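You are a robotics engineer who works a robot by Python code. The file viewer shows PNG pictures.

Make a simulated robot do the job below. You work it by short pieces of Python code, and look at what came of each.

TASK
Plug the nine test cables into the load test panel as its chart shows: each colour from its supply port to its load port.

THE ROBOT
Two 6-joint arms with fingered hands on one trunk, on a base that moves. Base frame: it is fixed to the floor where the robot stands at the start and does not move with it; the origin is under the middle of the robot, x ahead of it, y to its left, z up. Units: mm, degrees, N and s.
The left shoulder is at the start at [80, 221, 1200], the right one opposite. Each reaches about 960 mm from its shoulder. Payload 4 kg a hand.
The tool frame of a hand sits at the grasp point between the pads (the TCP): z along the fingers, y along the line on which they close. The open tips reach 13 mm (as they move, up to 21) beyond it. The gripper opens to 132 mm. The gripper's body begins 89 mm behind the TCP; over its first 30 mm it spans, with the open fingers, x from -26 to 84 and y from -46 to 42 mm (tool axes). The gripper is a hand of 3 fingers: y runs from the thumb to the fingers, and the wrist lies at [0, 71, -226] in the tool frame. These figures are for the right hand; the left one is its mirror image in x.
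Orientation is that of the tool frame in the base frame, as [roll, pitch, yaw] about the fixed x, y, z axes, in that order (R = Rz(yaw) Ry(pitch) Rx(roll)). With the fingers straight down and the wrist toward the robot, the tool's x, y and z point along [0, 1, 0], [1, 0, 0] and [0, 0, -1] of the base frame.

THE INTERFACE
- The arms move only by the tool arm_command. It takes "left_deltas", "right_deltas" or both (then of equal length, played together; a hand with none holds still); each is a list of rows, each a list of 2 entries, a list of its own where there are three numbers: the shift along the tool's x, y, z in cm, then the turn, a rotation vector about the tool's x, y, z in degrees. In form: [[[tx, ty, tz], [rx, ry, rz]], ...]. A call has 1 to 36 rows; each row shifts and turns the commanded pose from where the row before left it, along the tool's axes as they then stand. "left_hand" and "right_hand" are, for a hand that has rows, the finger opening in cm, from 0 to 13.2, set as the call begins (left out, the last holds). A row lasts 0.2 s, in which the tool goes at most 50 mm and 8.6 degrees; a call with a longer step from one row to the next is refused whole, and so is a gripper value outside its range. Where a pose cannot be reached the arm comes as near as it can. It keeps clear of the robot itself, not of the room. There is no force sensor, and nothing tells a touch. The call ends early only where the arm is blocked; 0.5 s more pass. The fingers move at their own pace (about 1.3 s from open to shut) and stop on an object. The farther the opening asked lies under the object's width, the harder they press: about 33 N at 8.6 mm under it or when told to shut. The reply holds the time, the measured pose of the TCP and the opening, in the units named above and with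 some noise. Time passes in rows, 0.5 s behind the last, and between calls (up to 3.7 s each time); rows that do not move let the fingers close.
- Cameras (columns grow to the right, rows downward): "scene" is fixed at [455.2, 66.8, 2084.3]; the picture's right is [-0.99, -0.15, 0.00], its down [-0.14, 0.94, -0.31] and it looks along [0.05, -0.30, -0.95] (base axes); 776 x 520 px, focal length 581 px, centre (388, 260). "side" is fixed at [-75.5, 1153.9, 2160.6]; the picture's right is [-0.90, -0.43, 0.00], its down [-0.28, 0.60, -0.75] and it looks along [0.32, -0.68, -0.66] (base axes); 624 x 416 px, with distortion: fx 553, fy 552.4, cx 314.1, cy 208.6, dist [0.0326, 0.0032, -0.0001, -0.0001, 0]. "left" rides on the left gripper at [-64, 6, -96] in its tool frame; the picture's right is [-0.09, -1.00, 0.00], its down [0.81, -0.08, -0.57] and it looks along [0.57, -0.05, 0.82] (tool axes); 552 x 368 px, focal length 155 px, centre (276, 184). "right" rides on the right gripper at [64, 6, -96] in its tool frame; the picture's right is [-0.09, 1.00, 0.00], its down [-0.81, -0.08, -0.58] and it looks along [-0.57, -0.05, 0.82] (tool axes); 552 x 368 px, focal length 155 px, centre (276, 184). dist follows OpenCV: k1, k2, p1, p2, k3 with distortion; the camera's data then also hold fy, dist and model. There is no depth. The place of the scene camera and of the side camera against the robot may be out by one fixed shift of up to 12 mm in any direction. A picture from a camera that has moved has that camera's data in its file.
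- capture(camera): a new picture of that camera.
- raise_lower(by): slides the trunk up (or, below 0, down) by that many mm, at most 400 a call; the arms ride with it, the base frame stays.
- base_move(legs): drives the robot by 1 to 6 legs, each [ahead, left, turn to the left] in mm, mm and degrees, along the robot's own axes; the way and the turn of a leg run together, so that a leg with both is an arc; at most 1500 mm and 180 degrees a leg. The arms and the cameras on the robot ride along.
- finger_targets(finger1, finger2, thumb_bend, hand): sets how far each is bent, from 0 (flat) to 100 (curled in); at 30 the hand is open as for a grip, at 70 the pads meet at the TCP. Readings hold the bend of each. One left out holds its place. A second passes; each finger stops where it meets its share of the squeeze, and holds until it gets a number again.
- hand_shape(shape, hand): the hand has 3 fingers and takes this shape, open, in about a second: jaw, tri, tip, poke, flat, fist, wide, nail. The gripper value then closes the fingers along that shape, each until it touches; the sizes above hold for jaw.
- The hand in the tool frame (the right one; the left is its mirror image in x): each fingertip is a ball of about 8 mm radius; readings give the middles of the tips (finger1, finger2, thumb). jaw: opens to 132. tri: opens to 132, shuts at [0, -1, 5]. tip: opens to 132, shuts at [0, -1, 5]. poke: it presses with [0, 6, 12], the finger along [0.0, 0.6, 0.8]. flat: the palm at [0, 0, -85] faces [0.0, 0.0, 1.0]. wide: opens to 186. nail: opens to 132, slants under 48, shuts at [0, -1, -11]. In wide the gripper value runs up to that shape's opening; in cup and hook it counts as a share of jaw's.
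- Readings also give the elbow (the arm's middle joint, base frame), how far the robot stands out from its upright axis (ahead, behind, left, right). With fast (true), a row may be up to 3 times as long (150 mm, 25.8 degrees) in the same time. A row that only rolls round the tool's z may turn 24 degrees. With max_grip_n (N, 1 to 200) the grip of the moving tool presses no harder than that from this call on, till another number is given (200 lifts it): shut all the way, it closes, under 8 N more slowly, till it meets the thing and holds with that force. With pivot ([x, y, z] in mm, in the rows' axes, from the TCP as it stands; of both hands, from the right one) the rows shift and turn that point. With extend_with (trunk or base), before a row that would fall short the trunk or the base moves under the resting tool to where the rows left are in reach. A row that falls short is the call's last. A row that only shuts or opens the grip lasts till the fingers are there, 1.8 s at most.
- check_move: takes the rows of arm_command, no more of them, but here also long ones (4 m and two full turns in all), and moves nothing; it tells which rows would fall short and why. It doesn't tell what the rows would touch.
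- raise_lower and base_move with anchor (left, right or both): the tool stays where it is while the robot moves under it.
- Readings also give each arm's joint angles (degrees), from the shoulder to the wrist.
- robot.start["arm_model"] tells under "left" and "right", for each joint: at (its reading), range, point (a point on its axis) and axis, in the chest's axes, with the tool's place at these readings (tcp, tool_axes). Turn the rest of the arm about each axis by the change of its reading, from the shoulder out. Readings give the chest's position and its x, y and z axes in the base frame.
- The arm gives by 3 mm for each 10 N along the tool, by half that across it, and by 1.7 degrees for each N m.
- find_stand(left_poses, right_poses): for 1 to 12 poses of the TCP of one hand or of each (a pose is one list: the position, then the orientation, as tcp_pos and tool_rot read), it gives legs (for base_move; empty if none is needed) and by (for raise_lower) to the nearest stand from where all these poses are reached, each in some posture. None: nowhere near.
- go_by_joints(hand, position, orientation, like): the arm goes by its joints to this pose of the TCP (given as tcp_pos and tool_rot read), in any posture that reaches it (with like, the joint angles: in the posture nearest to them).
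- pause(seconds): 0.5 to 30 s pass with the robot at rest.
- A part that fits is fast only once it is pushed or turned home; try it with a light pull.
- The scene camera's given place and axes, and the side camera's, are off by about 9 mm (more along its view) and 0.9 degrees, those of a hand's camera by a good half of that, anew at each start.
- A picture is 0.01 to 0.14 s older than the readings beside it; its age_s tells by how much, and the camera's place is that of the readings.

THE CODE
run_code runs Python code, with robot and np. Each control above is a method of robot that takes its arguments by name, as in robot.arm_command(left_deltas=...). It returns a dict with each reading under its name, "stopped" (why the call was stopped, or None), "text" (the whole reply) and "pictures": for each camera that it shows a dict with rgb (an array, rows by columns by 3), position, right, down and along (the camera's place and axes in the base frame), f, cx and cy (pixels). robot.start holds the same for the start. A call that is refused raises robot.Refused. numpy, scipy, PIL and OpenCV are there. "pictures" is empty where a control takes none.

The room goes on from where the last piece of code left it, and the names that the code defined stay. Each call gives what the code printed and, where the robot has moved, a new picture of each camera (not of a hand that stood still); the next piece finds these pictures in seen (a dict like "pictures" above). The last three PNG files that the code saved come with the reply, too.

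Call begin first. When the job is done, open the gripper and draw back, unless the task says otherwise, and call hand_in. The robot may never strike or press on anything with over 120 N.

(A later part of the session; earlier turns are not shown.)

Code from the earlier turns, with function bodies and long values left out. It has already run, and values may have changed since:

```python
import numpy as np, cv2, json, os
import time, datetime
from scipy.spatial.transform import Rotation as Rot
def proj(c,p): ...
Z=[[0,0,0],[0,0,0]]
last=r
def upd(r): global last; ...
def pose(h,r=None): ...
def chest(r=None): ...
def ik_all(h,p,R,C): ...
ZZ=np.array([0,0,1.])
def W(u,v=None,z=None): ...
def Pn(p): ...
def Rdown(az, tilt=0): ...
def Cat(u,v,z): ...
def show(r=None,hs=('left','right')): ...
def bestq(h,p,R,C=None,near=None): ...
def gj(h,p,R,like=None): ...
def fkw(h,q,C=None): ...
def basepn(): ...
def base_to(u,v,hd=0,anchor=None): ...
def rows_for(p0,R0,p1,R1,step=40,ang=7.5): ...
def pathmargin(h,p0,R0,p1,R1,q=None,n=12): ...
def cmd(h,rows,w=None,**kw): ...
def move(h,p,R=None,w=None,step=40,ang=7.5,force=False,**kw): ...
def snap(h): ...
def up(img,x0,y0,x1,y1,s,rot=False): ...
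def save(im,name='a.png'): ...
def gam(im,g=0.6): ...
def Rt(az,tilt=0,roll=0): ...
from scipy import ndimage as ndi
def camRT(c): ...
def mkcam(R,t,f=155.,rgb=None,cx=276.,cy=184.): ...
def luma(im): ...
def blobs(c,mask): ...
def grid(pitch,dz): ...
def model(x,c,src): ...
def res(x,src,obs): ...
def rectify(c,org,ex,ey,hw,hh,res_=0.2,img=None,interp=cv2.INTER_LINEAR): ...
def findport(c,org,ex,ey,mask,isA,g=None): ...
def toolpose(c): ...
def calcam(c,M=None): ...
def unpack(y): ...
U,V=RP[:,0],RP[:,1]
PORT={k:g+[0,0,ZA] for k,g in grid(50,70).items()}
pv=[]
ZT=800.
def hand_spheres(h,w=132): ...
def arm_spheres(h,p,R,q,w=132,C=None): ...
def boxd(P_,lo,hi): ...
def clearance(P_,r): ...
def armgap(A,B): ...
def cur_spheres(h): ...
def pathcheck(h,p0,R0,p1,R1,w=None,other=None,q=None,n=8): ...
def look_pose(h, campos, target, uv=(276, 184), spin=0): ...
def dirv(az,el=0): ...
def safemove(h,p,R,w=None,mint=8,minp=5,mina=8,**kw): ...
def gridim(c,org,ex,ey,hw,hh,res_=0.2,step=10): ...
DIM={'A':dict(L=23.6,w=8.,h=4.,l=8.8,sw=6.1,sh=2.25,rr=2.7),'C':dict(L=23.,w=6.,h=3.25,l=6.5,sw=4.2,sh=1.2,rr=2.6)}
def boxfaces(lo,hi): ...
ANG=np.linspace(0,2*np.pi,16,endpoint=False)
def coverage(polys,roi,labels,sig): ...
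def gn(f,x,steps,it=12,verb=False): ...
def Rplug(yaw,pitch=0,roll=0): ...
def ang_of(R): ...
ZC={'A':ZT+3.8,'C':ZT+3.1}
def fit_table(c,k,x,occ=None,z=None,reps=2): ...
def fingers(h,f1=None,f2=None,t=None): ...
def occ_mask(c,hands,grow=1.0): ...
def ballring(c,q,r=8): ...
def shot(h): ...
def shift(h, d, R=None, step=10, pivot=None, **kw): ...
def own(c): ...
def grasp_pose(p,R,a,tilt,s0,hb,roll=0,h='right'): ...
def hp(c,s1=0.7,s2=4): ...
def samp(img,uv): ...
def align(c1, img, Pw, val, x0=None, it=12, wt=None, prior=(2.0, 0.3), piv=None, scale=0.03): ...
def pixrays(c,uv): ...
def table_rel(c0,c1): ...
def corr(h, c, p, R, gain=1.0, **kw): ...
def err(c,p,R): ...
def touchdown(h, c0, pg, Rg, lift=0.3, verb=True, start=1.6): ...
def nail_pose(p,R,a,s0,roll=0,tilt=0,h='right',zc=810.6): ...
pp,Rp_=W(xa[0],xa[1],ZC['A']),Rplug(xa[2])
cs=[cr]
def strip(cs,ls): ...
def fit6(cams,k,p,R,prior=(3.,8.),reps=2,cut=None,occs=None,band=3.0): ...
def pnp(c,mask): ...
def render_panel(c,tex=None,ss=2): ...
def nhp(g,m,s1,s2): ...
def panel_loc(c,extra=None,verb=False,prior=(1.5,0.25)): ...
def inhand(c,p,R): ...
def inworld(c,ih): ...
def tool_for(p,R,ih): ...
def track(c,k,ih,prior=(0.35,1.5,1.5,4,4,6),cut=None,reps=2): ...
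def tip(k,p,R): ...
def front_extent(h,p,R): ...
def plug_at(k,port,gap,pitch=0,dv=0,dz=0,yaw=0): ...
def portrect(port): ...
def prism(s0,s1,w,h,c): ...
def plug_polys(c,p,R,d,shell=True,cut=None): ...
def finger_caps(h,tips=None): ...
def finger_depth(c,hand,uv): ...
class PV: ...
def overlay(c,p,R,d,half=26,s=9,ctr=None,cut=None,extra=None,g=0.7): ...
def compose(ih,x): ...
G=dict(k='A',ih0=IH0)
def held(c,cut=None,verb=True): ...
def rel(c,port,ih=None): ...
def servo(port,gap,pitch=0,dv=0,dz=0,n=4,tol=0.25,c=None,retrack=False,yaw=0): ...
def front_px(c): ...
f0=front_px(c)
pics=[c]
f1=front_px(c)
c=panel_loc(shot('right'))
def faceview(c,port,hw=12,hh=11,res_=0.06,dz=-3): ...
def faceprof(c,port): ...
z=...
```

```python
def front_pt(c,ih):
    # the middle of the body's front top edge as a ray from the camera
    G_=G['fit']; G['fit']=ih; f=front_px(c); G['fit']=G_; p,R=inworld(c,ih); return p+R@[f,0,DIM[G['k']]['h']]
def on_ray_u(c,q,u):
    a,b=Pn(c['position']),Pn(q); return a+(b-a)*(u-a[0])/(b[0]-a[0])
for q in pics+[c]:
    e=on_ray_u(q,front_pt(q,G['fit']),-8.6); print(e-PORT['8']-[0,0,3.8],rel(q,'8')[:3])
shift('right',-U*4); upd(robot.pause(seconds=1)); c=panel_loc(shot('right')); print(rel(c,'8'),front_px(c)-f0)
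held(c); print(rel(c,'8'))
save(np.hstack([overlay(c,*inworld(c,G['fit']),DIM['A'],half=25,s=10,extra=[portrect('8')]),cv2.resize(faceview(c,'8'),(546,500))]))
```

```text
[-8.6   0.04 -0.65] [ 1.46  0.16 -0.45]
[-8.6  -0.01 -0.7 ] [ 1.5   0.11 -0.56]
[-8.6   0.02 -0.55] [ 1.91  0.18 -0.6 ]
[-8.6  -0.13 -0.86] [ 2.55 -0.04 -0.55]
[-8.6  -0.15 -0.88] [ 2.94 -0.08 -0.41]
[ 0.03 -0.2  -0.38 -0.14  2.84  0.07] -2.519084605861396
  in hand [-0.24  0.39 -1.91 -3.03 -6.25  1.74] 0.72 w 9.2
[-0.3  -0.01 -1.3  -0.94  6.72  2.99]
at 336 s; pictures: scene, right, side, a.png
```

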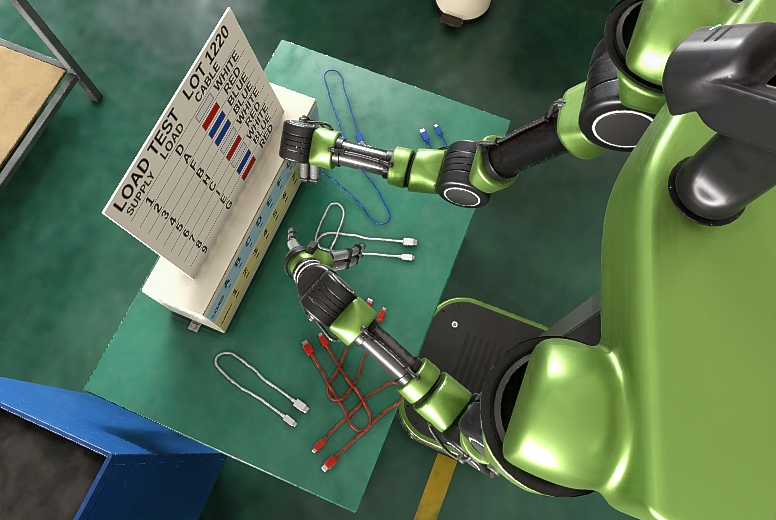

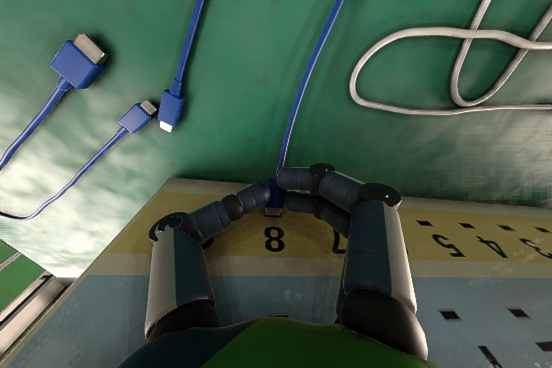

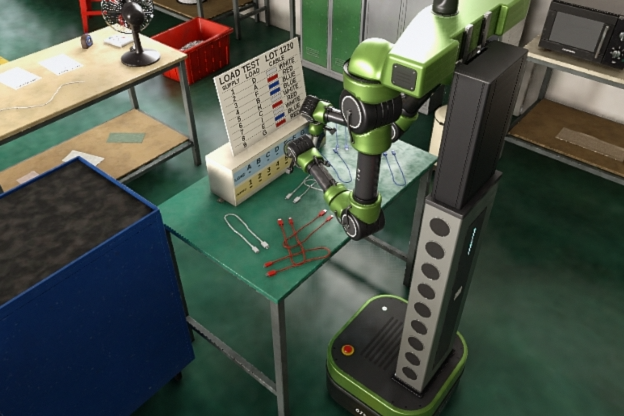

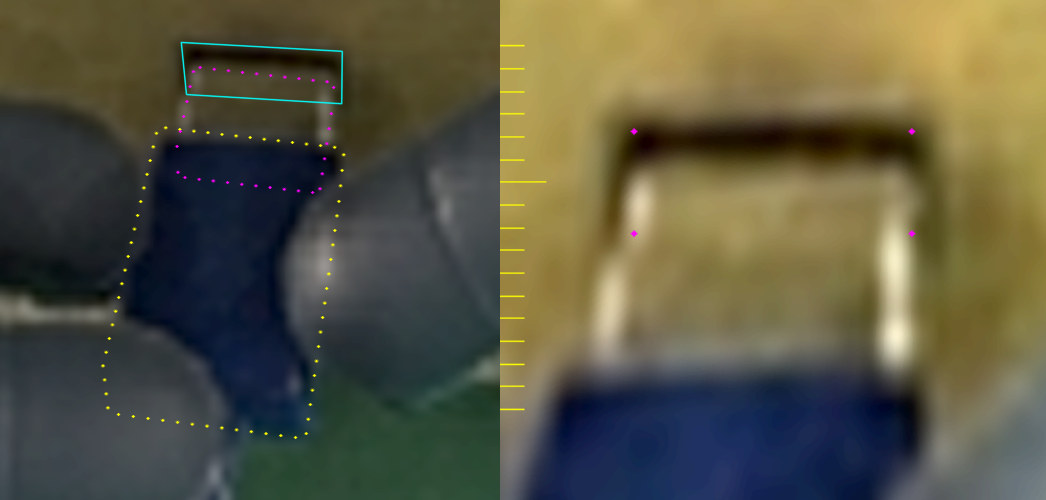

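```python
print(cs[0]['tips'],cs[1]['tips'])
p0,R0=pose('right')
move('right',W(-120,-140,815),Rdown(195),step=10); move('right',W(-125,-140,803),Rdown(195),step=5)
print(last['right_grip_width'],last['right_fingertips'])
cmd('right',[Z,Z],w=26,max_grip_n=30); shift('right',[0,0,22])
c=shot('right'); xa,e=fit_table(c,'A',(-105,-138,0),reps=3); print(xa,e)
save(overlay(c,W(xa[0],xa[1],ZC['A']),Rplug(xa[2]),DIM['A'],half=40,s=5,ctr=(280,175)))
```

```text
[[ 12.   19.8 -11.3]
 [-12.4  20.  -10.8]
 [  0.5 -20.8 -11.3]] [[ 11.6  11.8 -10.5]
 [-12.5  12.5 -10.8]
 [ -0.3 -15.4 -12.5]]
9.2 [[11.5, 9.9, -12.1], [-11.5, 12.8, -10.6], [0.0, -13.5, -13.8]]
[-103.96 -137.27   -0.17] 0.9179429921158375
at 343 s; pictures: scene, right, side, a.png
```

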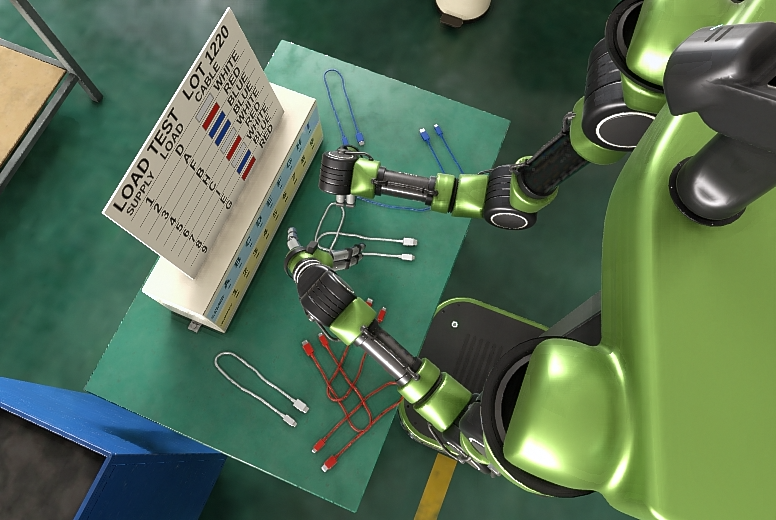

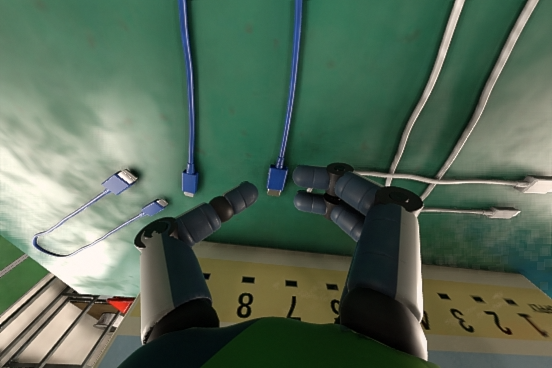

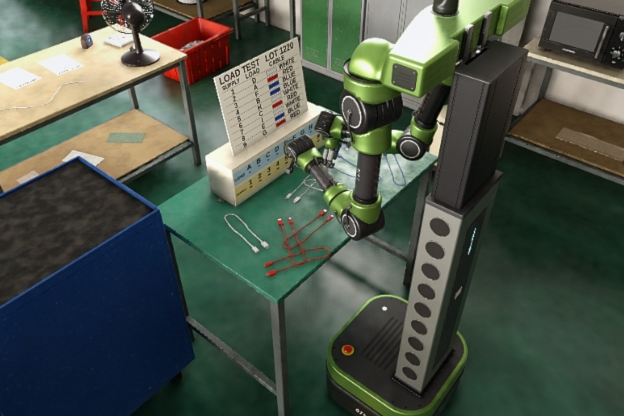

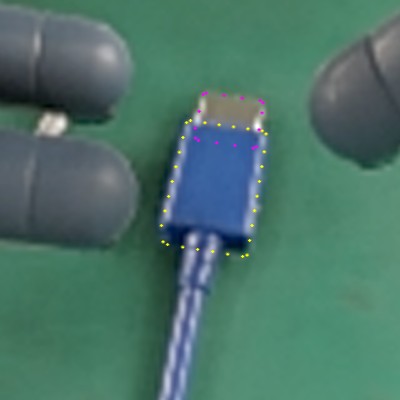

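```python
safemove('left',W(-220,260,960),Rdown(-50,25))
move('right',W(-56,-20,830),Rdown(180),w=20)
ims=[]
for roll in (-5,-2.5,0,2.5,5):
    pg,Rg=nail_pose(W(-45,-20,804),Rplug(0),0,-12,roll)
    move('right',pg+[0,0,5],Rg); c=panel_loc(shot('right')); corr('right',c,pg+[0,0,1],Rg); out=[]
    for i in range(4):
        shift('right',[0,0,-1.5]); c=panel_loc(shot('right')); out.append(err(c,pg,Rg)[2])
        if len(out)>1 and out[-2]-out[-1]<0.3: break
    print(roll,np.array(out),'ball z',np.array([(c['tp']+c['tR']@t)[2] for t in c['tips']]),c['tips'].ravel(),err(c,pg,Rg)[3:])
    shift('right',[0,0,12])
```

```text
-5 [-0.65 -2.1  -2.84 -3.66] ball z [808.53 808.15 810.77] [ 12.7  16.3 -12.4 -11.6  16.3 -12.   -1.  -18.7 -11.7] [ 0.2  -0.06 -0.2 ]
-2.5 [-0.99 -2.   -2.7  -3.18] ball z [806.91 807.37 809.65] [ 12.5  18.6 -10.5 -11.8  17.8 -10.8  -1.  -18.7 -11.7] [ 0.25 -0.3   0.21]
0 [-0.65 -1.4  -1.44] ball z [808.64 808.96 810.47] [ 12.5  18.6 -10.5 -11.8  17.8 -10.8   0.  -18.9 -12.3] [-0.04 -0.04 -0.19]
2.5 [ 0.57  0.04 -0.93 -0.44] ball z [809.72 809.97 810.17] [ 12.5  18.6 -10.5 -11.8  17.8 -10.8  -0.1 -18.8 -12.5] [-0.13  0.03 -0.25]
5 [-0.29 -0.56] ball z [811.23 811.48 810.52] [ 12.5  18.6 -10.5 -11.8  17.8 -10.8   0.  -19.4 -13.1] [ 0.   -0.06  0.36]
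at 369 s; pictures: scene, right, left, side
```

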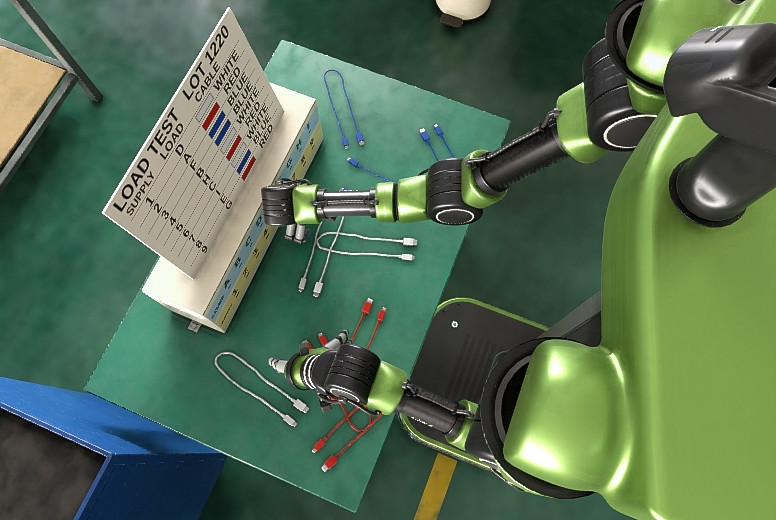

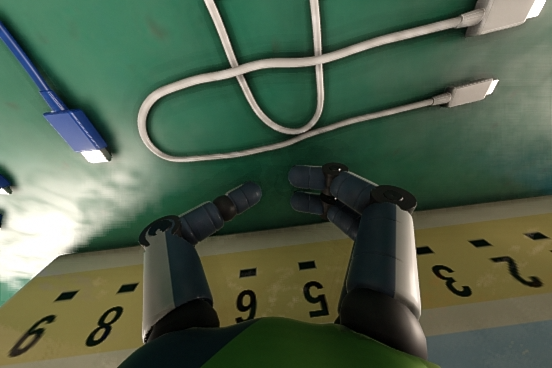

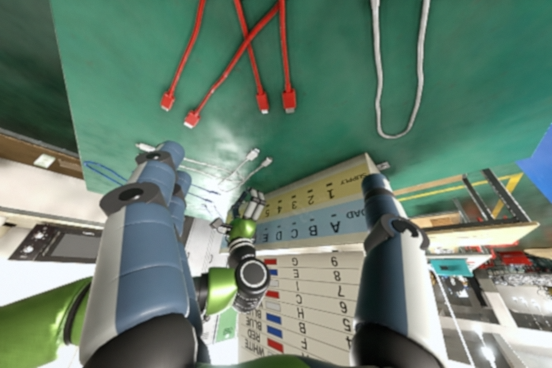

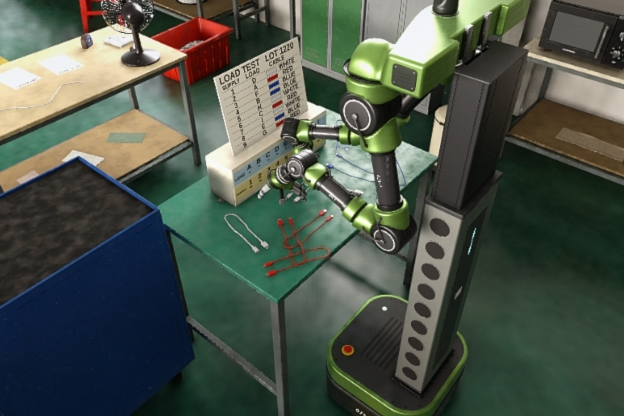

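```python
def nail_pose(p,R,a,s0,roll=0,tilt=0,h='right',zc=810.3):
    # zc: height of the thumb's ball (it meets the table at 810.3)
    pg,Rg=grasp_pose(p,R,a,tilt,s0,0,roll,h); pg=pg+Rg@[0,0,4.5+11.5]; pg[2]+=zc-(pg+Rg@[0,-18,-12.3])[2]; return pg,Rg
def tplug(k,x): return W(x[0],x[1],ZC[k]),Rplug(x[2])
def loc(c):
    # use the panel if enough of it is in view
    cc=panel_loc(c) if Pn(c['tp'])[0]>-170 else c
    return cc
def pick(k,x,a=18,s0=-14,roll=-2.5,F=5,hover=14,verb=True):
    w=24 if k=='A' else 21
    pg,Rg=nail_pose(*tplug(k,x),a,s0,roll); move('right',pg+[0,0,hover],Rg,w=w,max_grip_n=30)
    c0=loc(shot('right')); x,e=fit_table(c0,k,x,reps=2)
    pg,Rg=nail_pose(*tplug(k,x),a,s0,roll); cr=touchdown('right',c0,pg,Rg,lift=None,start=1.2,verb=verb); shift('right',[0,0,0.7])
    c1=table_rel(c0,shot('right')); x1,e1=fit_table(c1,k,x,reps=1)
    cmd('right',[Z],w=0,max_grip_n=F); c2=table_rel(c0,shot('right')); w2=last['right_grip_width']
    shift('right',[0,0,16],step=8); c3=loc(shot('right'))
    ih0=inhand(c1,*tplug(k,x1)); G.clear(); G.update(k=k,ih0=ih0,bias=np.zeros(6))
    ih,xx,e=track(c3,k,ih0,prior=(0.5,2,1.5,5,4,8)); G['ih']=G['fit']=ih
    if verb: print('pick',x,x1,'w',w2,last['right_grip_width'],'fit',xx,round(e,2),'balls',np.array([ih[1].T@(t+[0,1.2,0]-ih[0]) for t in c3['tips']]).ravel())
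    return [c1,c2,c3]
move('right',W(-115,-140,835),Rdown(195))
cs=pick('A',xa)
c=cs[-1]; xc_,e=fit_table(c,'C',(-106,-212,0),reps=3); print(xc_,e)
save(np.hstack([overlay(q,*inworld(q,G['ih']),DIM['A'] if i==2 else None,half=25,s=6) for i,q in enumerate(cs)]+[overlay(c,*tplug('C',xc_),DIM['C'],half=25,s=6)]))
```

```text
touch [1.25 1.13 0.89] [-0.37 -0.44  0.89 -0.29  0.29  0.12]
pick [-104.27 -136.92   -0.38] [-104.33 -136.84   -0.01] w 8.5 9.1 fit [ 0.57  0.85  0.84 -3.45  5.53  3.66] 0.92 balls [-35.9    5.94   1.71 -12.99  13.93   4.26 -17.93 -16.46   4.36]
[-105.74 -213.56   -2.62] 1.3284619690689192
at 377 s; pictures: scene, right, side, a.png
```

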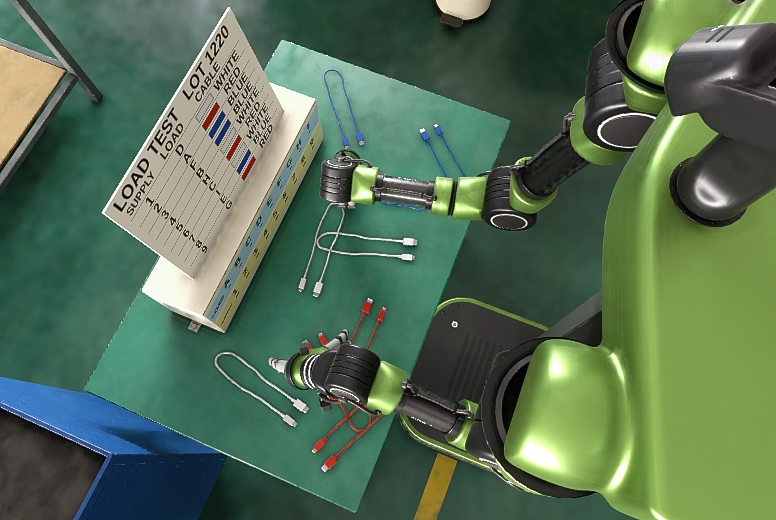

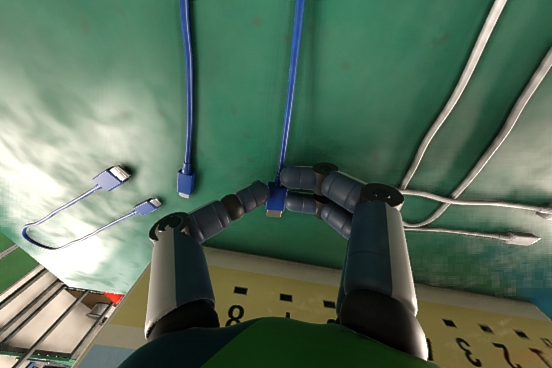

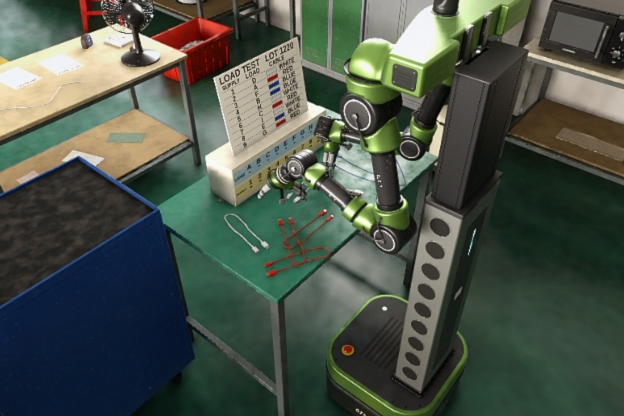

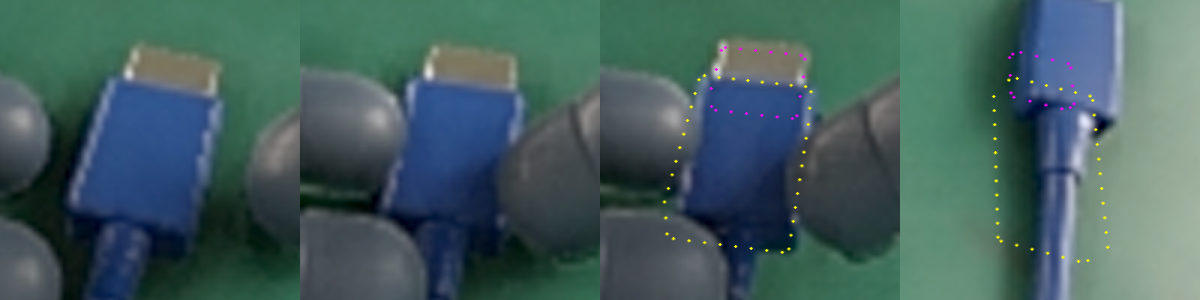

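```python
from scipy.spatial import ConvexHull
from functools import lru_cache
@lru_cache(4000)
def cbox(s0,s1,w,h,c,c0,c1):
    pts=[]
    for s,sg,ce in((s0,1,c0),(s1,-1,c1)):
        for sy in(-1,1):
            for sz in(-1,1):
                pts+=[(s+sg*ce,sy*w,sz*(h-c)),(s+sg*ce,sy*(w-c),sz*h)]
                if ce>0: pts.append((s,sy*(w-max(ce,c)),sz*(h-min(max(ce,c),h-.2))))
    pts=np.array(pts); H=ConvexHull(pts); F={}
    for sim,eq in zip(H.simplices,H.equations): F.setdefault(tuple(np.round(eq[:3],3)+0.),set()).update(sim)
    out=[]
    for n,idx in F.items():
        n=np.array(n); q=pts[list(idx)]; m=q.mean(0); e1=q[0]-m; e2=np.cross(n,e1); q=q[np.argsort(np.arctan2((q-m)@e2,(q-m)@e1))]
        k=np.where(np.abs(n)>0.3,np.sign(n),0).astype(int)
        if k[1]!=0 and k[2]!=0: lab={(1,1):1,(-1,1):2,(1,-1):3,(-1,-1):4}[(k[1],k[2])]
        elif k[1]!=0: lab=3 if k[1]>0 else 4
        elif k[0]!=0 and k[2]>0: lab=5 if k[0]>0 else 6
        elif k[0]!=0: lab=7 if k[0]>0 else 8
        else: lab=0 if k[2]>0 else 9
        out.append((q,n,lab))
    return out
def plug_polys(c,p,R,d,shell=True,cut=None):
    cam=R.T@(c['position']-p)
    def part(F,l0):
        vis=[(l0+l,q) for q,n,l in F if (cam-q[0])@n>0]
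        if not vis: return []
        uv=proj(c,p+np.vstack([q for _,q in vis])@R.T); o=np.cumsum([0]+[len(q) for _,q in vis]); return [(l,uv[o[i]:o[i+1]]) for i,(l,_) in enumerate(vis)]
    body=part(cbox(-d['L'],0.,d['w'],d['h'],d['c'],d['c'],d['c']),1); l=d['l'] if cut is None else cut
    sh=part(cbox(0.,l,d['sw'],d['sh'],d['sc'],0.,d['sc'] if cut is None else 0.),11) if l>0.8 else []
    q=np.vstack([np.c_[np.full(16,s),r*np.cos(ANG),r*np.sin(ANG)] for s,r in[(-d['L'],d['rr']+.3),(-d['L']-10,d['rr']-.4)]])
    uv=proj(c,p+q@R.T); rel=[(21,uv[cv2.convexHull(uv.astype(np.float32),returnPoints=False)[:,0]])]
    if cam[0]<-d['L']: return sh+body+rel
    if cam[0]>0: return rel+body+sh
    return rel+sh+body
def likeness(im,col):
    im=im.astype(np.float32)+8; r,g,b=im[...,0],im[...,1],im[...,2]
    if col=='b': return np.clip(((b-np.maximum(r,g))/b-0.1)/0.2,0,1)
    if col=='r': return np.clip(((r-np.maximum(b,g))/r-0.12)/0.25,0,1)
    t=r-ndi.grey_opening(r,size=(45,45)); return np.clip((t-15)/45,0,1)*np.clip((r/g-0.8)/0.12,0,1)
def find_plug(c,k,col,x0,rad=30,dyaw=25,res_=0.6):
    d=DIM[k]; hw=rad+50; org=W(x0[0],x0[1],ZT+1.5*d['h']); im,X,Y,_=rectify(c,org,U,V,hw,hw,res_); L=likeness(im,col); n=int(48/res_)
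    gx,gy=np.meshgrid(np.arange(-n,n+1)*res_,np.arange(-n,n+1)*res_); best=(-9,)
    for yaw in np.arange(x0[2]-dyaw,x0[2]+dyaw+.1,4):
        cs_,sn=np.cos(np.radians(yaw)),np.sin(np.radians(yaw)); s=gx*cs_+gy*sn; t=np.abs(-gx*sn+gy*cs_)
        body=(s<0)&(s>-d['L'])&(t<d['w']); stem=(s<=-d['L'])&(s>-d['L']-20)&(t<2); out=(s<d['l']+6)&(s>-d['L']-16)&(t<d['w']+5)&~body&~((s<-d['L'])&(t<3.5))
        if col=='w': out&=~((s>=0)&(s<d['l'])&(t<d['sw']))
        K=body/body.sum()+0.4*stem/stem.sum()-1.2*out/out.sum()
        M=cv2.matchTemplate(L.astype(np.float32),K.astype(np.float32),cv2.TM_CCORR); j,i=np.unravel_index(M.argmax(),M.shape)
        if M[j,i]>best[0]: best=(M[j,i],x0[0]+X[j+n,i+n],x0[1]+Y[j+n,i+n],yaw)
    return np.array(best[1:]),best[0]
DIM['A'].update(L=23.4,w=7.8,h=3.85,c=0.7,l=8.6,sw=6.1,sh=2.25,sc=0.5); DIM['C'].update(L=23.2,w=5.9,h=3.15,c=0.7,l=6.5,sw=4.25,sh=1.3,sc=0.5)
x_,sc=find_plug(c,'C','b',(-106,-212,0)); xc_,e=fit_table(c,'C',x_); print(x_,sc,xc_,e)
t0=time.time()
for nm,q,k,x in [('pv1',pv[1],'A',(-158.2,-144.3,-3.3)),('pv2',pv[2],'A',(-158.2,-144.3,-3.3)),('c1',cs[0],'A',(-104.3,-136.9,0)),('pv1',pv[1],'C',(-160.8,-182.6,-4.2)),('pv2',pv[2],'C',(-160.8,-182.6,-4.2)),('pv0',pv[0],'C',(-160.8,-182.6,-4.2))]:
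    x,e=fit_table(q,k,x,reps=1); _,_,x6,e6=fit6([q],k,*tplug(k,x),prior=(0.5,2,1.5,5,4,8),occs=[None],reps=1); print(nm,k,x,x6,round(e,2),round(e6,2))
ih,xx,e=track(c,'A',G['ih0'],prior=(0.5,2,1.5,5,4,8)); print(xx,e); G['ih']=G['fit']=ih; print(time.time()-t0)
save(np.hstack([overlay(c,*inworld(c,ih),DIM['A'],half=25,s=9),overlay(c,*tplug('C',xc_),DIM['C'],half=25,s=9)]))
```

```text
[ -85.2 -220.6  -13. ] 1.2680641 [ -85.59 -220.33   -9.84] 0.7675858179296026
pv1 A [-157.66 -144.62   -3.49] [ 0.24  0.02 -0.41  0.42  0.18 -0.06] 0.79 0.78
pv2 A [-158.38 -144.06   -3.35] [-0.02 -0.1  -0.02 -1.32  0.65 -0.24] 0.76 0.75
c1 A [-103.79 -136.91    0.03] [ 0.2   0.05 -0.13  0.12  0.93  0.02] 0.61 0.6
pv1 C [-160.55 -182.76   -4.41] [ 0.04 -0.03 -0.08 -0.25 -0.02  0.01] 0.72 0.72
pv2 C [-161.1  -182.21   -4.83] [ 0.01  0.03  0.01 -0.18  0.53  0.01] 0.79 0.79
pv0 C [-160.76 -182.27   -2.5 ] [0. 0. 0. 0. 0. 0.] 0.74 0.74
[ 0.29  0.27  0.98 -3.69 -1.67  4.57] 0.8821879337812113
6.379053115844727
at 377 s; pictures: a.png
```

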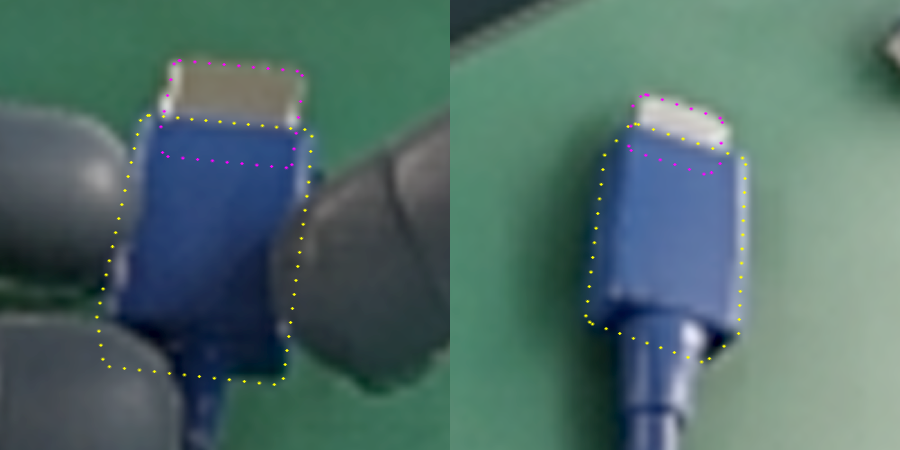

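```python
def ih_yaw(ih): 
    x=ih[1][:,0]; return np.degrees(np.arctan2(-x[1],-x[0]))
def balls(ih,c): return np.array([ih[1].T@(t+[0,1.2,0]-ih[0]) for t in c['tips']])
def ped_pose(k,kp,xp,roll=2.5,tilt=3,zc=810.8):
    ih=G['ih']; a=ih_yaw(ih); pp,Rp=tplug(kp,xp); _,Rg=grasp_pose(pp,Rp,a,tilt,0,0,roll)
    pg=pp+Rp@[-13,0,0]-Rg@(ih[0]+ih[1]@[-14,0,0]); pg[2]+=zc-(pg+Rg@[0,-14,-12.3])[2]; return pg,Rg
print(ih_yaw(G['ih']))
pg,Rg=ped_pose('A','C',xc_)
move('right',pg+[0,0,16]+V*26,Rg,step=15); c0=loc(shot('right')); x_,sc=find_plug(c0,'C','b',xc_,rad=12,dyaw=12); xc_,e=fit_table(c0,'C',x_); print(xc_,e)
pg,Rg=ped_pose('A','C',xc_); corr('right',c0,pg+[0,0,9],Rg); c1=table_rel(c0,shot('right')); print(err(c1,pg,Rg))
corr('right',c1,pg+[0,0,6],Rg); cs=[table_rel(c0,shot('right'))]; print(err(cs[0],pg,Rg),last['right_grip_width'])
for i in range(4):
    shift('right',[0,0,-1.8],max_grip_n=3); c1=table_rel(c0,shot('right')); cs.append(c1); print(err(c1,pg,Rg),last['right_grip_width'],c1['tips'].ravel())
save(np.hstack([overlay(q,pp,Rp_,None,half=26,s=5,ctr=(275,195)) for q in cs[:1]+cs[2:]]))
```

```text
13.22374302094733
[ -85.96 -219.09   -7.33] 1.1674978800025473
[ 0.44  1.02  9.93  0.05  0.12 -0.05]
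[ 1.13 -1.34  6.38  0.34  0.35  0.29] 9.0
[ 0.63 -0.98  5.8   0.27  0.2   0.22] 9.0 [ 12.4  12.  -10.8 -11.8  14.7  -9.6   0.2 -14.1 -12. ]
[ 0.89 -0.92  5.32  0.21  0.15  0.18] 9.5 [ 12.4  12.  -10.8 -11.8  14.7  -9.6   0.2 -14.1 -12. ]
[ 1.68 -1.51  4.45  0.27  0.08  0.21] 10.0 [ 13.   10.7 -12.2 -12.8  13.4 -11.1   0.2 -14.1 -12. ]
[ 1.44 -0.67  4.01  0.13 -0.14  0.11] 10.2 [ 13.   10.7 -12.2 -12.8  13.4 -11.1   0.4 -14.2 -12. ]
at 384 s; pictures: scene, right, side, a.png
```

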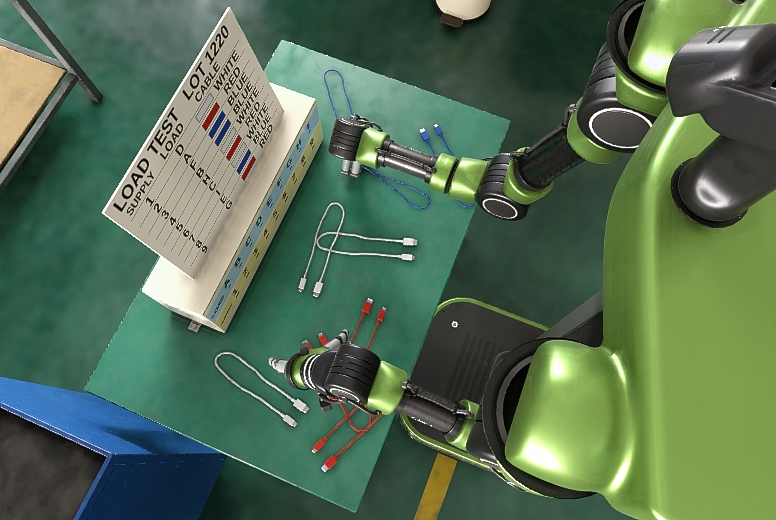

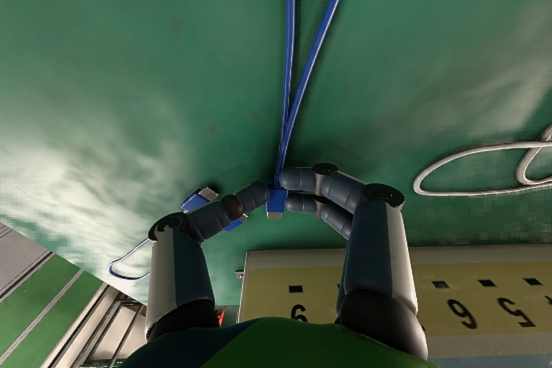

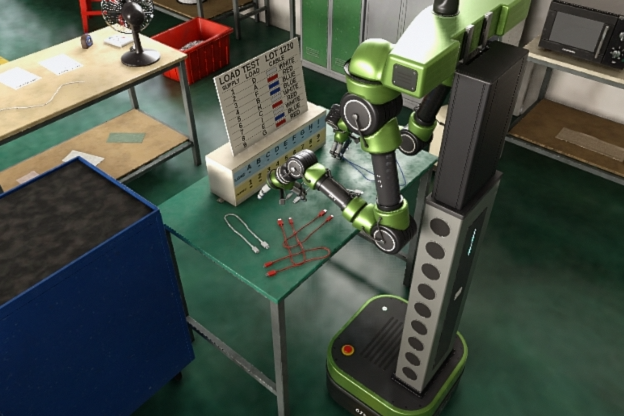

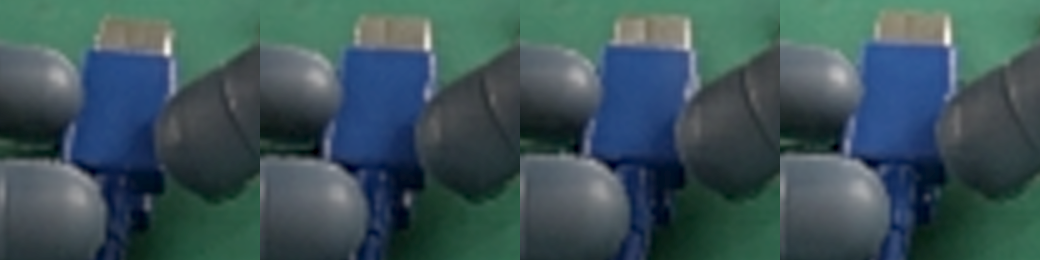

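```python
shift('right',[0,0,3.5]); cmd('right',[Z],w=18,max_grip_n=30); c1=table_rel(c0,shot('right')); print(err(c1,pg,Rg),last['right_grip_width']); cs=[c1]
xs,e=fit_table(c1,'A',np.r_[Pn(inworld(c1,G['ih'])[0])[:2],ang_of(inworld(c1,G['ih'])[1])[0]],z=ZT+6.3+3.85); print(xs,e)
p_,R_,x6,e6=fit6([c1],'A',W(xs[0],xs[1],ZT+10.15),Rplug(xs[2]),prior=(1.5,1.5,0.4,4,4,4),occs=[None],reps=1); print(x6,e6)
save(overlay(c1,p_,R_,DIM['A'],half=26,s=9,ctr=(275,195)))
```

```text
[ 0.11 -1.31  2.08  0.16  0.26  0.12] 18.9
[ -83.38 -221.86  -10.4 ] 0.9040635522434719
[ 0.14  0.03 -0.13  0.11  0.22  0.06] 0.9017236383755313
at 385 s; pictures: scene, right, side, a.png
```

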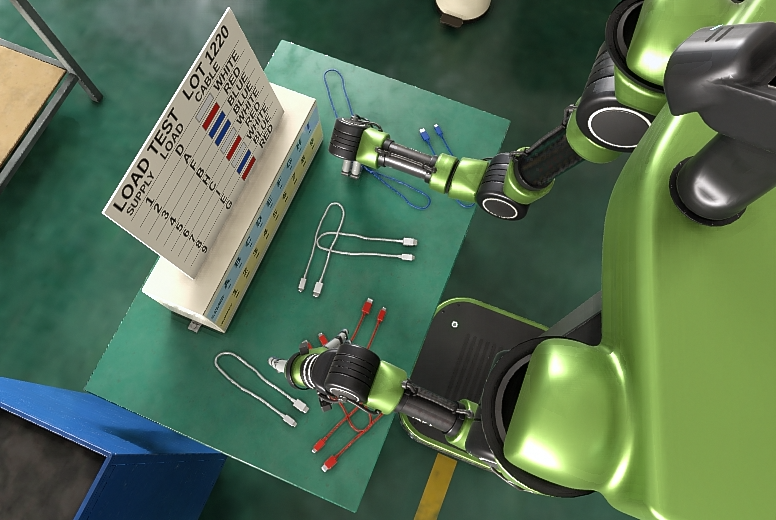

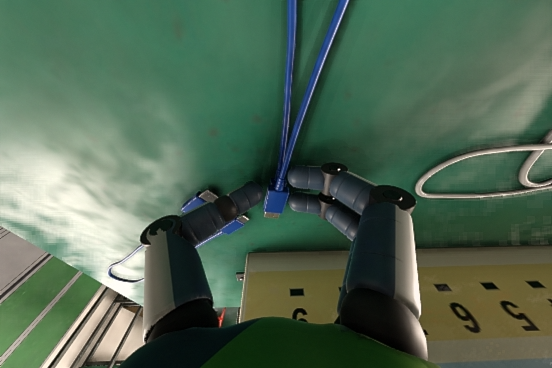

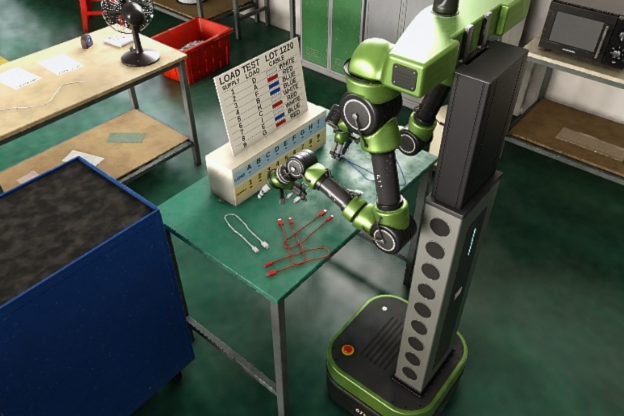

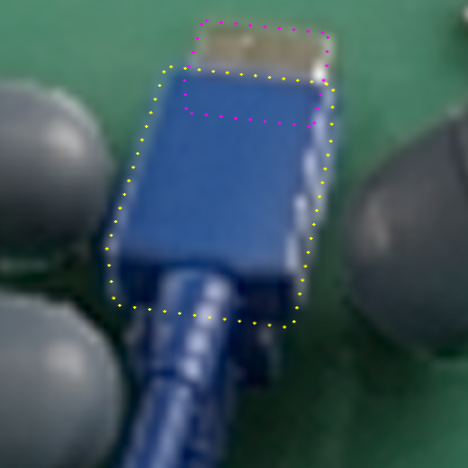

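```python
ps,Rs=W(xs[0],xs[1],ZT+10.15),Rplug(xs[2])
pg,Rg=nail_pose(ps,Rs,15,-14.5,2.5,4,zc=810.7)
for t in [(12,14,-10.8),(-12,14,-10.8),(0,-14,-12.3)]: print(Rs.T@(pg+Rg@t+Rg[:,1]*1.2-ps))
corr('right',c1,pg,Rg); c1=table_rel(c0,shot('right')); print(err(c1,pg,Rg))
if np.abs(err(c1,pg,Rg)[:3]).max()>0.6: corr('right',c1,pg,Rg,0.8); c1=table_rel(c0,shot('right')); print(err(c1,pg,Rg))
xs,e=fit_table(c1,'A',xs,z=ZT+10.15,reps=1); print(xs)
ih0=inhand(c1,W(xs[0],xs[1],ZT+10.15),Rplug(xs[2])); G.clear(); G.update(k='A',ih0=ih0,bias=np.zeros(6))
cmd('right',[Z,Z],w=0,max_grip_n=6); cmd('right',[Z,Z],max_grip_n=12); c2=table_rel(c0,shot('right')); print(last['right_grip_width'],c2['tips'].ravel())
shift('right',[0,0,20],step=8); c3=loc(shot('right'))
for q in (c2,c3):
    ih,xx,e=track(q,'A',ih0,prior=(0.5,2,1.5,5,4,8)); print(xx,e,last['right_grip_width'],balls(ih,q).ravel())
G['ih']=G['fit']=ih
save(np.hstack([overlay(q,*inworld(q,ih),DIM['A'] if i==2 else None,half=25,s=7,ctr=(275,195)) for i,q in enumerate((c1,c2,c3))]))
```

```text
[-35.41   8.95  -1.09]
[-12.28  15.09   0.8 ]
[-16.72 -15.09   0.68]
[-0.23  0.12  0.8  -0.01 -0.26  0.48]
[ 0.38 -0.85 -0.02  0.03  0.14 -0.3 ]
[ -83.37 -222.9   -10.46]
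10.1 [ 12.   12.1 -11.7 -12.1  13.3 -10.9   0.3 -13.1 -13. ]
[ 0.14  0.89  0.39 -0.63  0.74  3.84] 0.9020536495372249 10.1 [-34.22   8.13  -0.84 -10.8   13.82   0.61 -18.12 -14.49   0.7 ]
[ 0.31  0.99  0.44 -1.76  0.75  3.93] 0.9382155016227582 10.1 [-34.39   8.11  -0.76 -10.96  13.73   0.82 -18.32 -14.57   0.35]
at 389 s; pictures: scene, right, side, a.png
```

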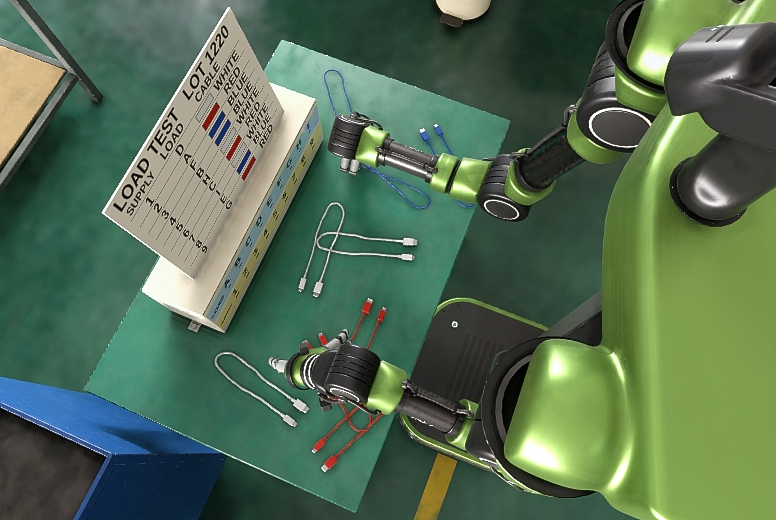

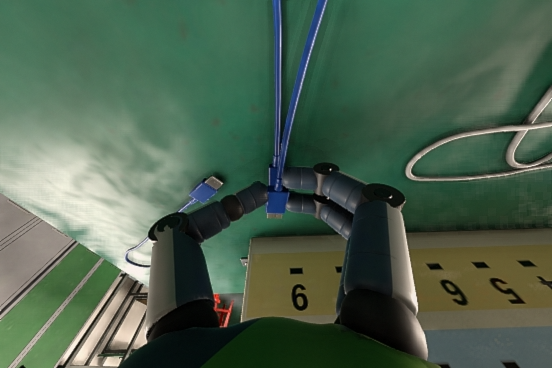

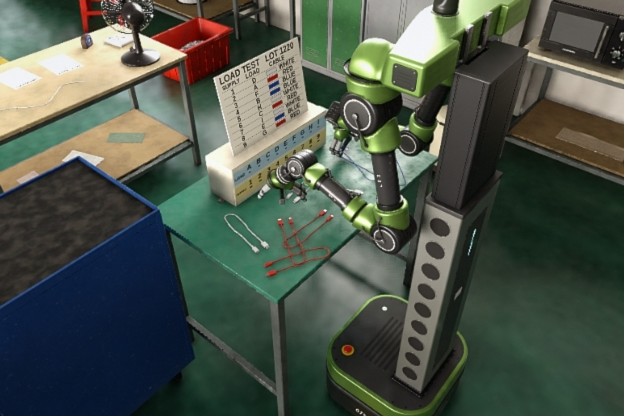

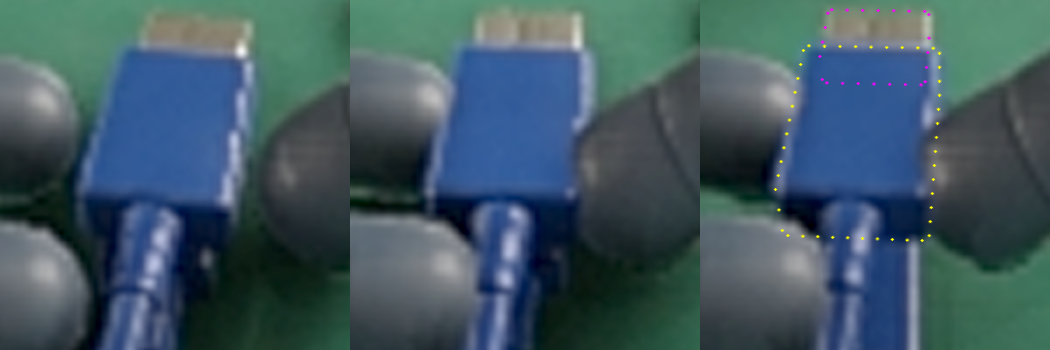

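```python
def held(c,cut=None,verb=True,prior=(0.35,1.5,1.2,3,2.5,6)):
    ih,x,e=track(c,G['k'],G['ih0'],cut=cut,prior=prior); G['fit']=G['ih']=ih; G['x']=x
    if verb: print('  in hand',x,round(e,2),'w',last['right_grip_width'])
    return ih
def front_extent(h,p,R):
    pts=[((0,-56,-48),11),((-12,36,-14),10),((-12,14,-11),8),((0,-35,-95),17),((-8,0,-110),20)]
    return np.array([Pn(p+R@q)[0]+r for q,r in pts])
print(front_extent('right',*tool_for(*plug_at('A','8',-8.6,0.5),G['ih'])))
pt,Rt_=tool_for(*plug_at('A','8',40,0.5),G['ih']); move('right',pt,Rt_,step=15); c=panel_loc(shot('right')); held(c)
c=servo('8',14,0.5,c=c,n=1); ihA=G['ih']; held(c); G['ih']=(0.5*(ihA[0]+G['ih'][0]),Rot.from_matrix([ihA[1],G['ih'][1]]).mean().as_matrix())
c=servo('8',2.5,0.5,c=c,tol=0.2,n=5)
def plug_z(c,port):
    return on_ray_u(c,front_pt(c,G['ih']),-DIM[G['k']]['l'])-PORT[port]-[0,0,DIM[G['k']]['h']-0.4]
f0=front_px(c); print(f0); pics=[c]; u0=rel(c,'8')[0]
for i in range(8):
    shift('right',U*1.0); c=panel_loc(shot('right')); pics.append(c); f=front_px(c); r_=rel(c,'8'); lag=u0+i+1-r_[0]; print(i,r_,'slip',round(f-f0,2),'lag',round(lag,2),last['right_grip_width'])
    if abs(f-f0)>0.9 or lag>2.5: break
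save(np.hstack([faceview(q,'8') for q in (pics[0],pics[len(pics)//2],pics[-1])]))
```

```text
[-2.   -5.4  -2.98 -4.32 -1.48]
  in hand [ 0.11  1.02  0.57 -1.16  0.69  4.16] 0.75 w 10.3
  servo [-14.74   0.19  -0.08  -0.18   0.58  -0.2 ]
  in hand [ 0.11  0.91  0.51 -2.03  0.79  4.43] 0.57 w 10.3
  servo [-2.42 -0.36  0.18 -0.02  0.7   0.11]
  servo [-2.1  -0.15  0.22  0.01  0.72  0.1 ]
  servo [-2.15 -0.21  0.17  0.    0.71  0.1 ]
  servo [-2.63  0.35 -0.67 -0.    0.77  0.09]
  servo [-2.65  0.04  0.46  0.    0.7   0.11]
-0.8808958693142998
0 [-2.11  0.09 -0.11  0.    0.72  0.09] slip -0.02 lag 0.46 10.3
1 [-1.17  0.13 -0.11  0.01  0.7   0.1 ] slip -0.02 lag 0.52 10.3
2 [-0.29  0.16  0.02 -0.02  0.67  0.08] slip -0.38 lag 0.64 10.3
3 [ 0.11  0.16  0.19 -0.02  0.65  0.07] slip -0.37 lag 1.24 10.3
4 [ 1.45  0.34  0.2  -0.04  0.71  0.08] slip -0.64 lag 0.9 10.3
5 [ 2.39  0.05  0.14 -0.04  0.72  0.07] slip -0.76 lag 0.96 10.4
6 [ 2.65  0.24  0.   -0.08  0.69  0.06] slip -0.86 lag 1.69 10.4
7 [ 3.15 -0.13 -0.11 -0.06  0.73  0.06] slip -0.94 lag 2.2 10.6
at 405 s; pictures: scene, right, side, a.png
```

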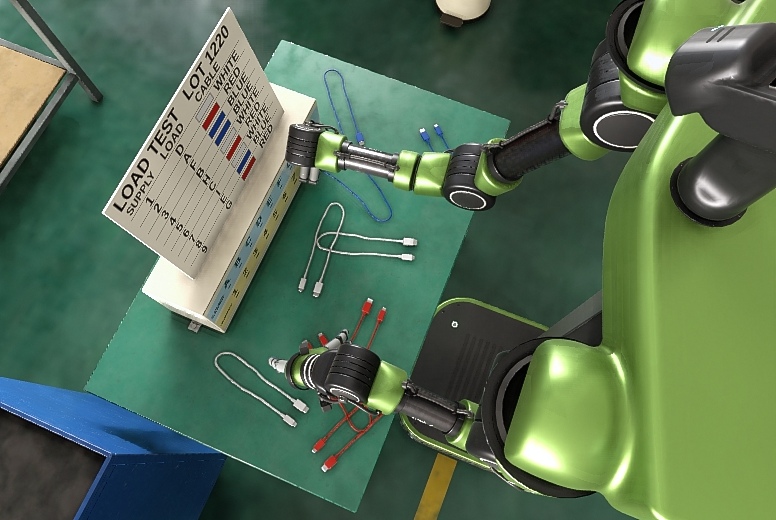

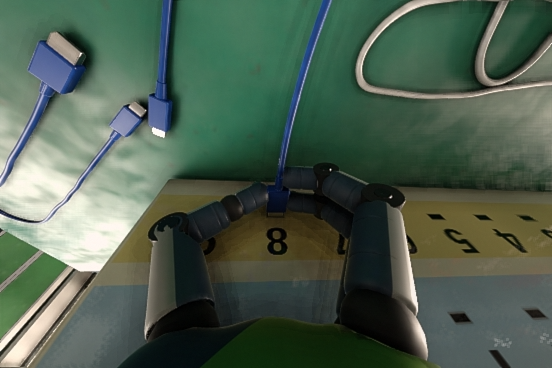

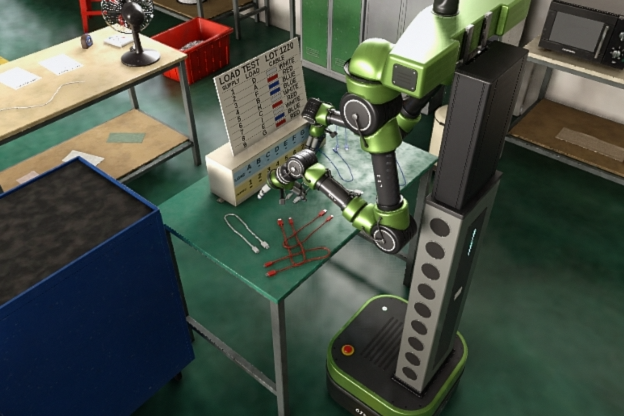

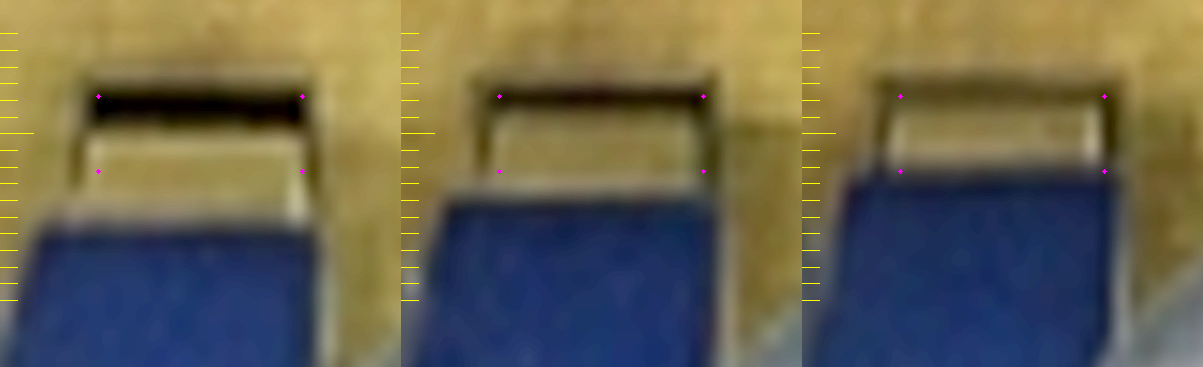

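```python
cmd('right',[Z],max_grip_n=20); c=panel_loc(shot('right')); print(rel(c,'8'),front_px(c)-f0,last['right_grip_width']); pics=[c]; ucmd=u0+8
for i in range(9):
    shift('right',U*1.0); ucmd+=1; c=panel_loc(shot('right')); pics.append(c); f=front_px(c); r_=rel(c,'8'); lag=ucmd-r_[0]; print(i,r_,'slip',round(f-f0,2),'lag',round(lag,2),last['right_grip_width'])
    if abs(f-f0)>2.2 or lag>5: break
save(np.hstack([faceview(q,'8') for q in (pics[0],pics[len(pics)//2],pics[-1])]))
```

```text
[ 3.34 -0.6  -0.05 -0.07  0.73  0.06] -1.164376655478344 9.7
0 [ 4.   -0.44 -0.06 -0.1   0.76  0.06] slip -1.25 lag 2.35 9.8
1 [ 4.4  -0.35 -0.12 -0.14  0.76  0.06] slip -1.35 lag 2.95 9.8
2 [ 5.08 -0.53 -0.38 -0.12  0.73  0.06] slip -1.31 lag 3.26 9.8
3 [ 5.39 -0.51 -0.59 -0.11  0.74  0.04] slip -1.23 lag 3.96 10.1
4 [ 6.03 -0.55 -1.   -0.11  0.69  0.03] slip -0.88 lag 4.32 10.1
5 [ 6.12 -0.51 -1.01 -0.11  0.69  0.02] slip -0.84 lag 5.23 10.1
at 411 s; pictures: scene, side, a.png
```

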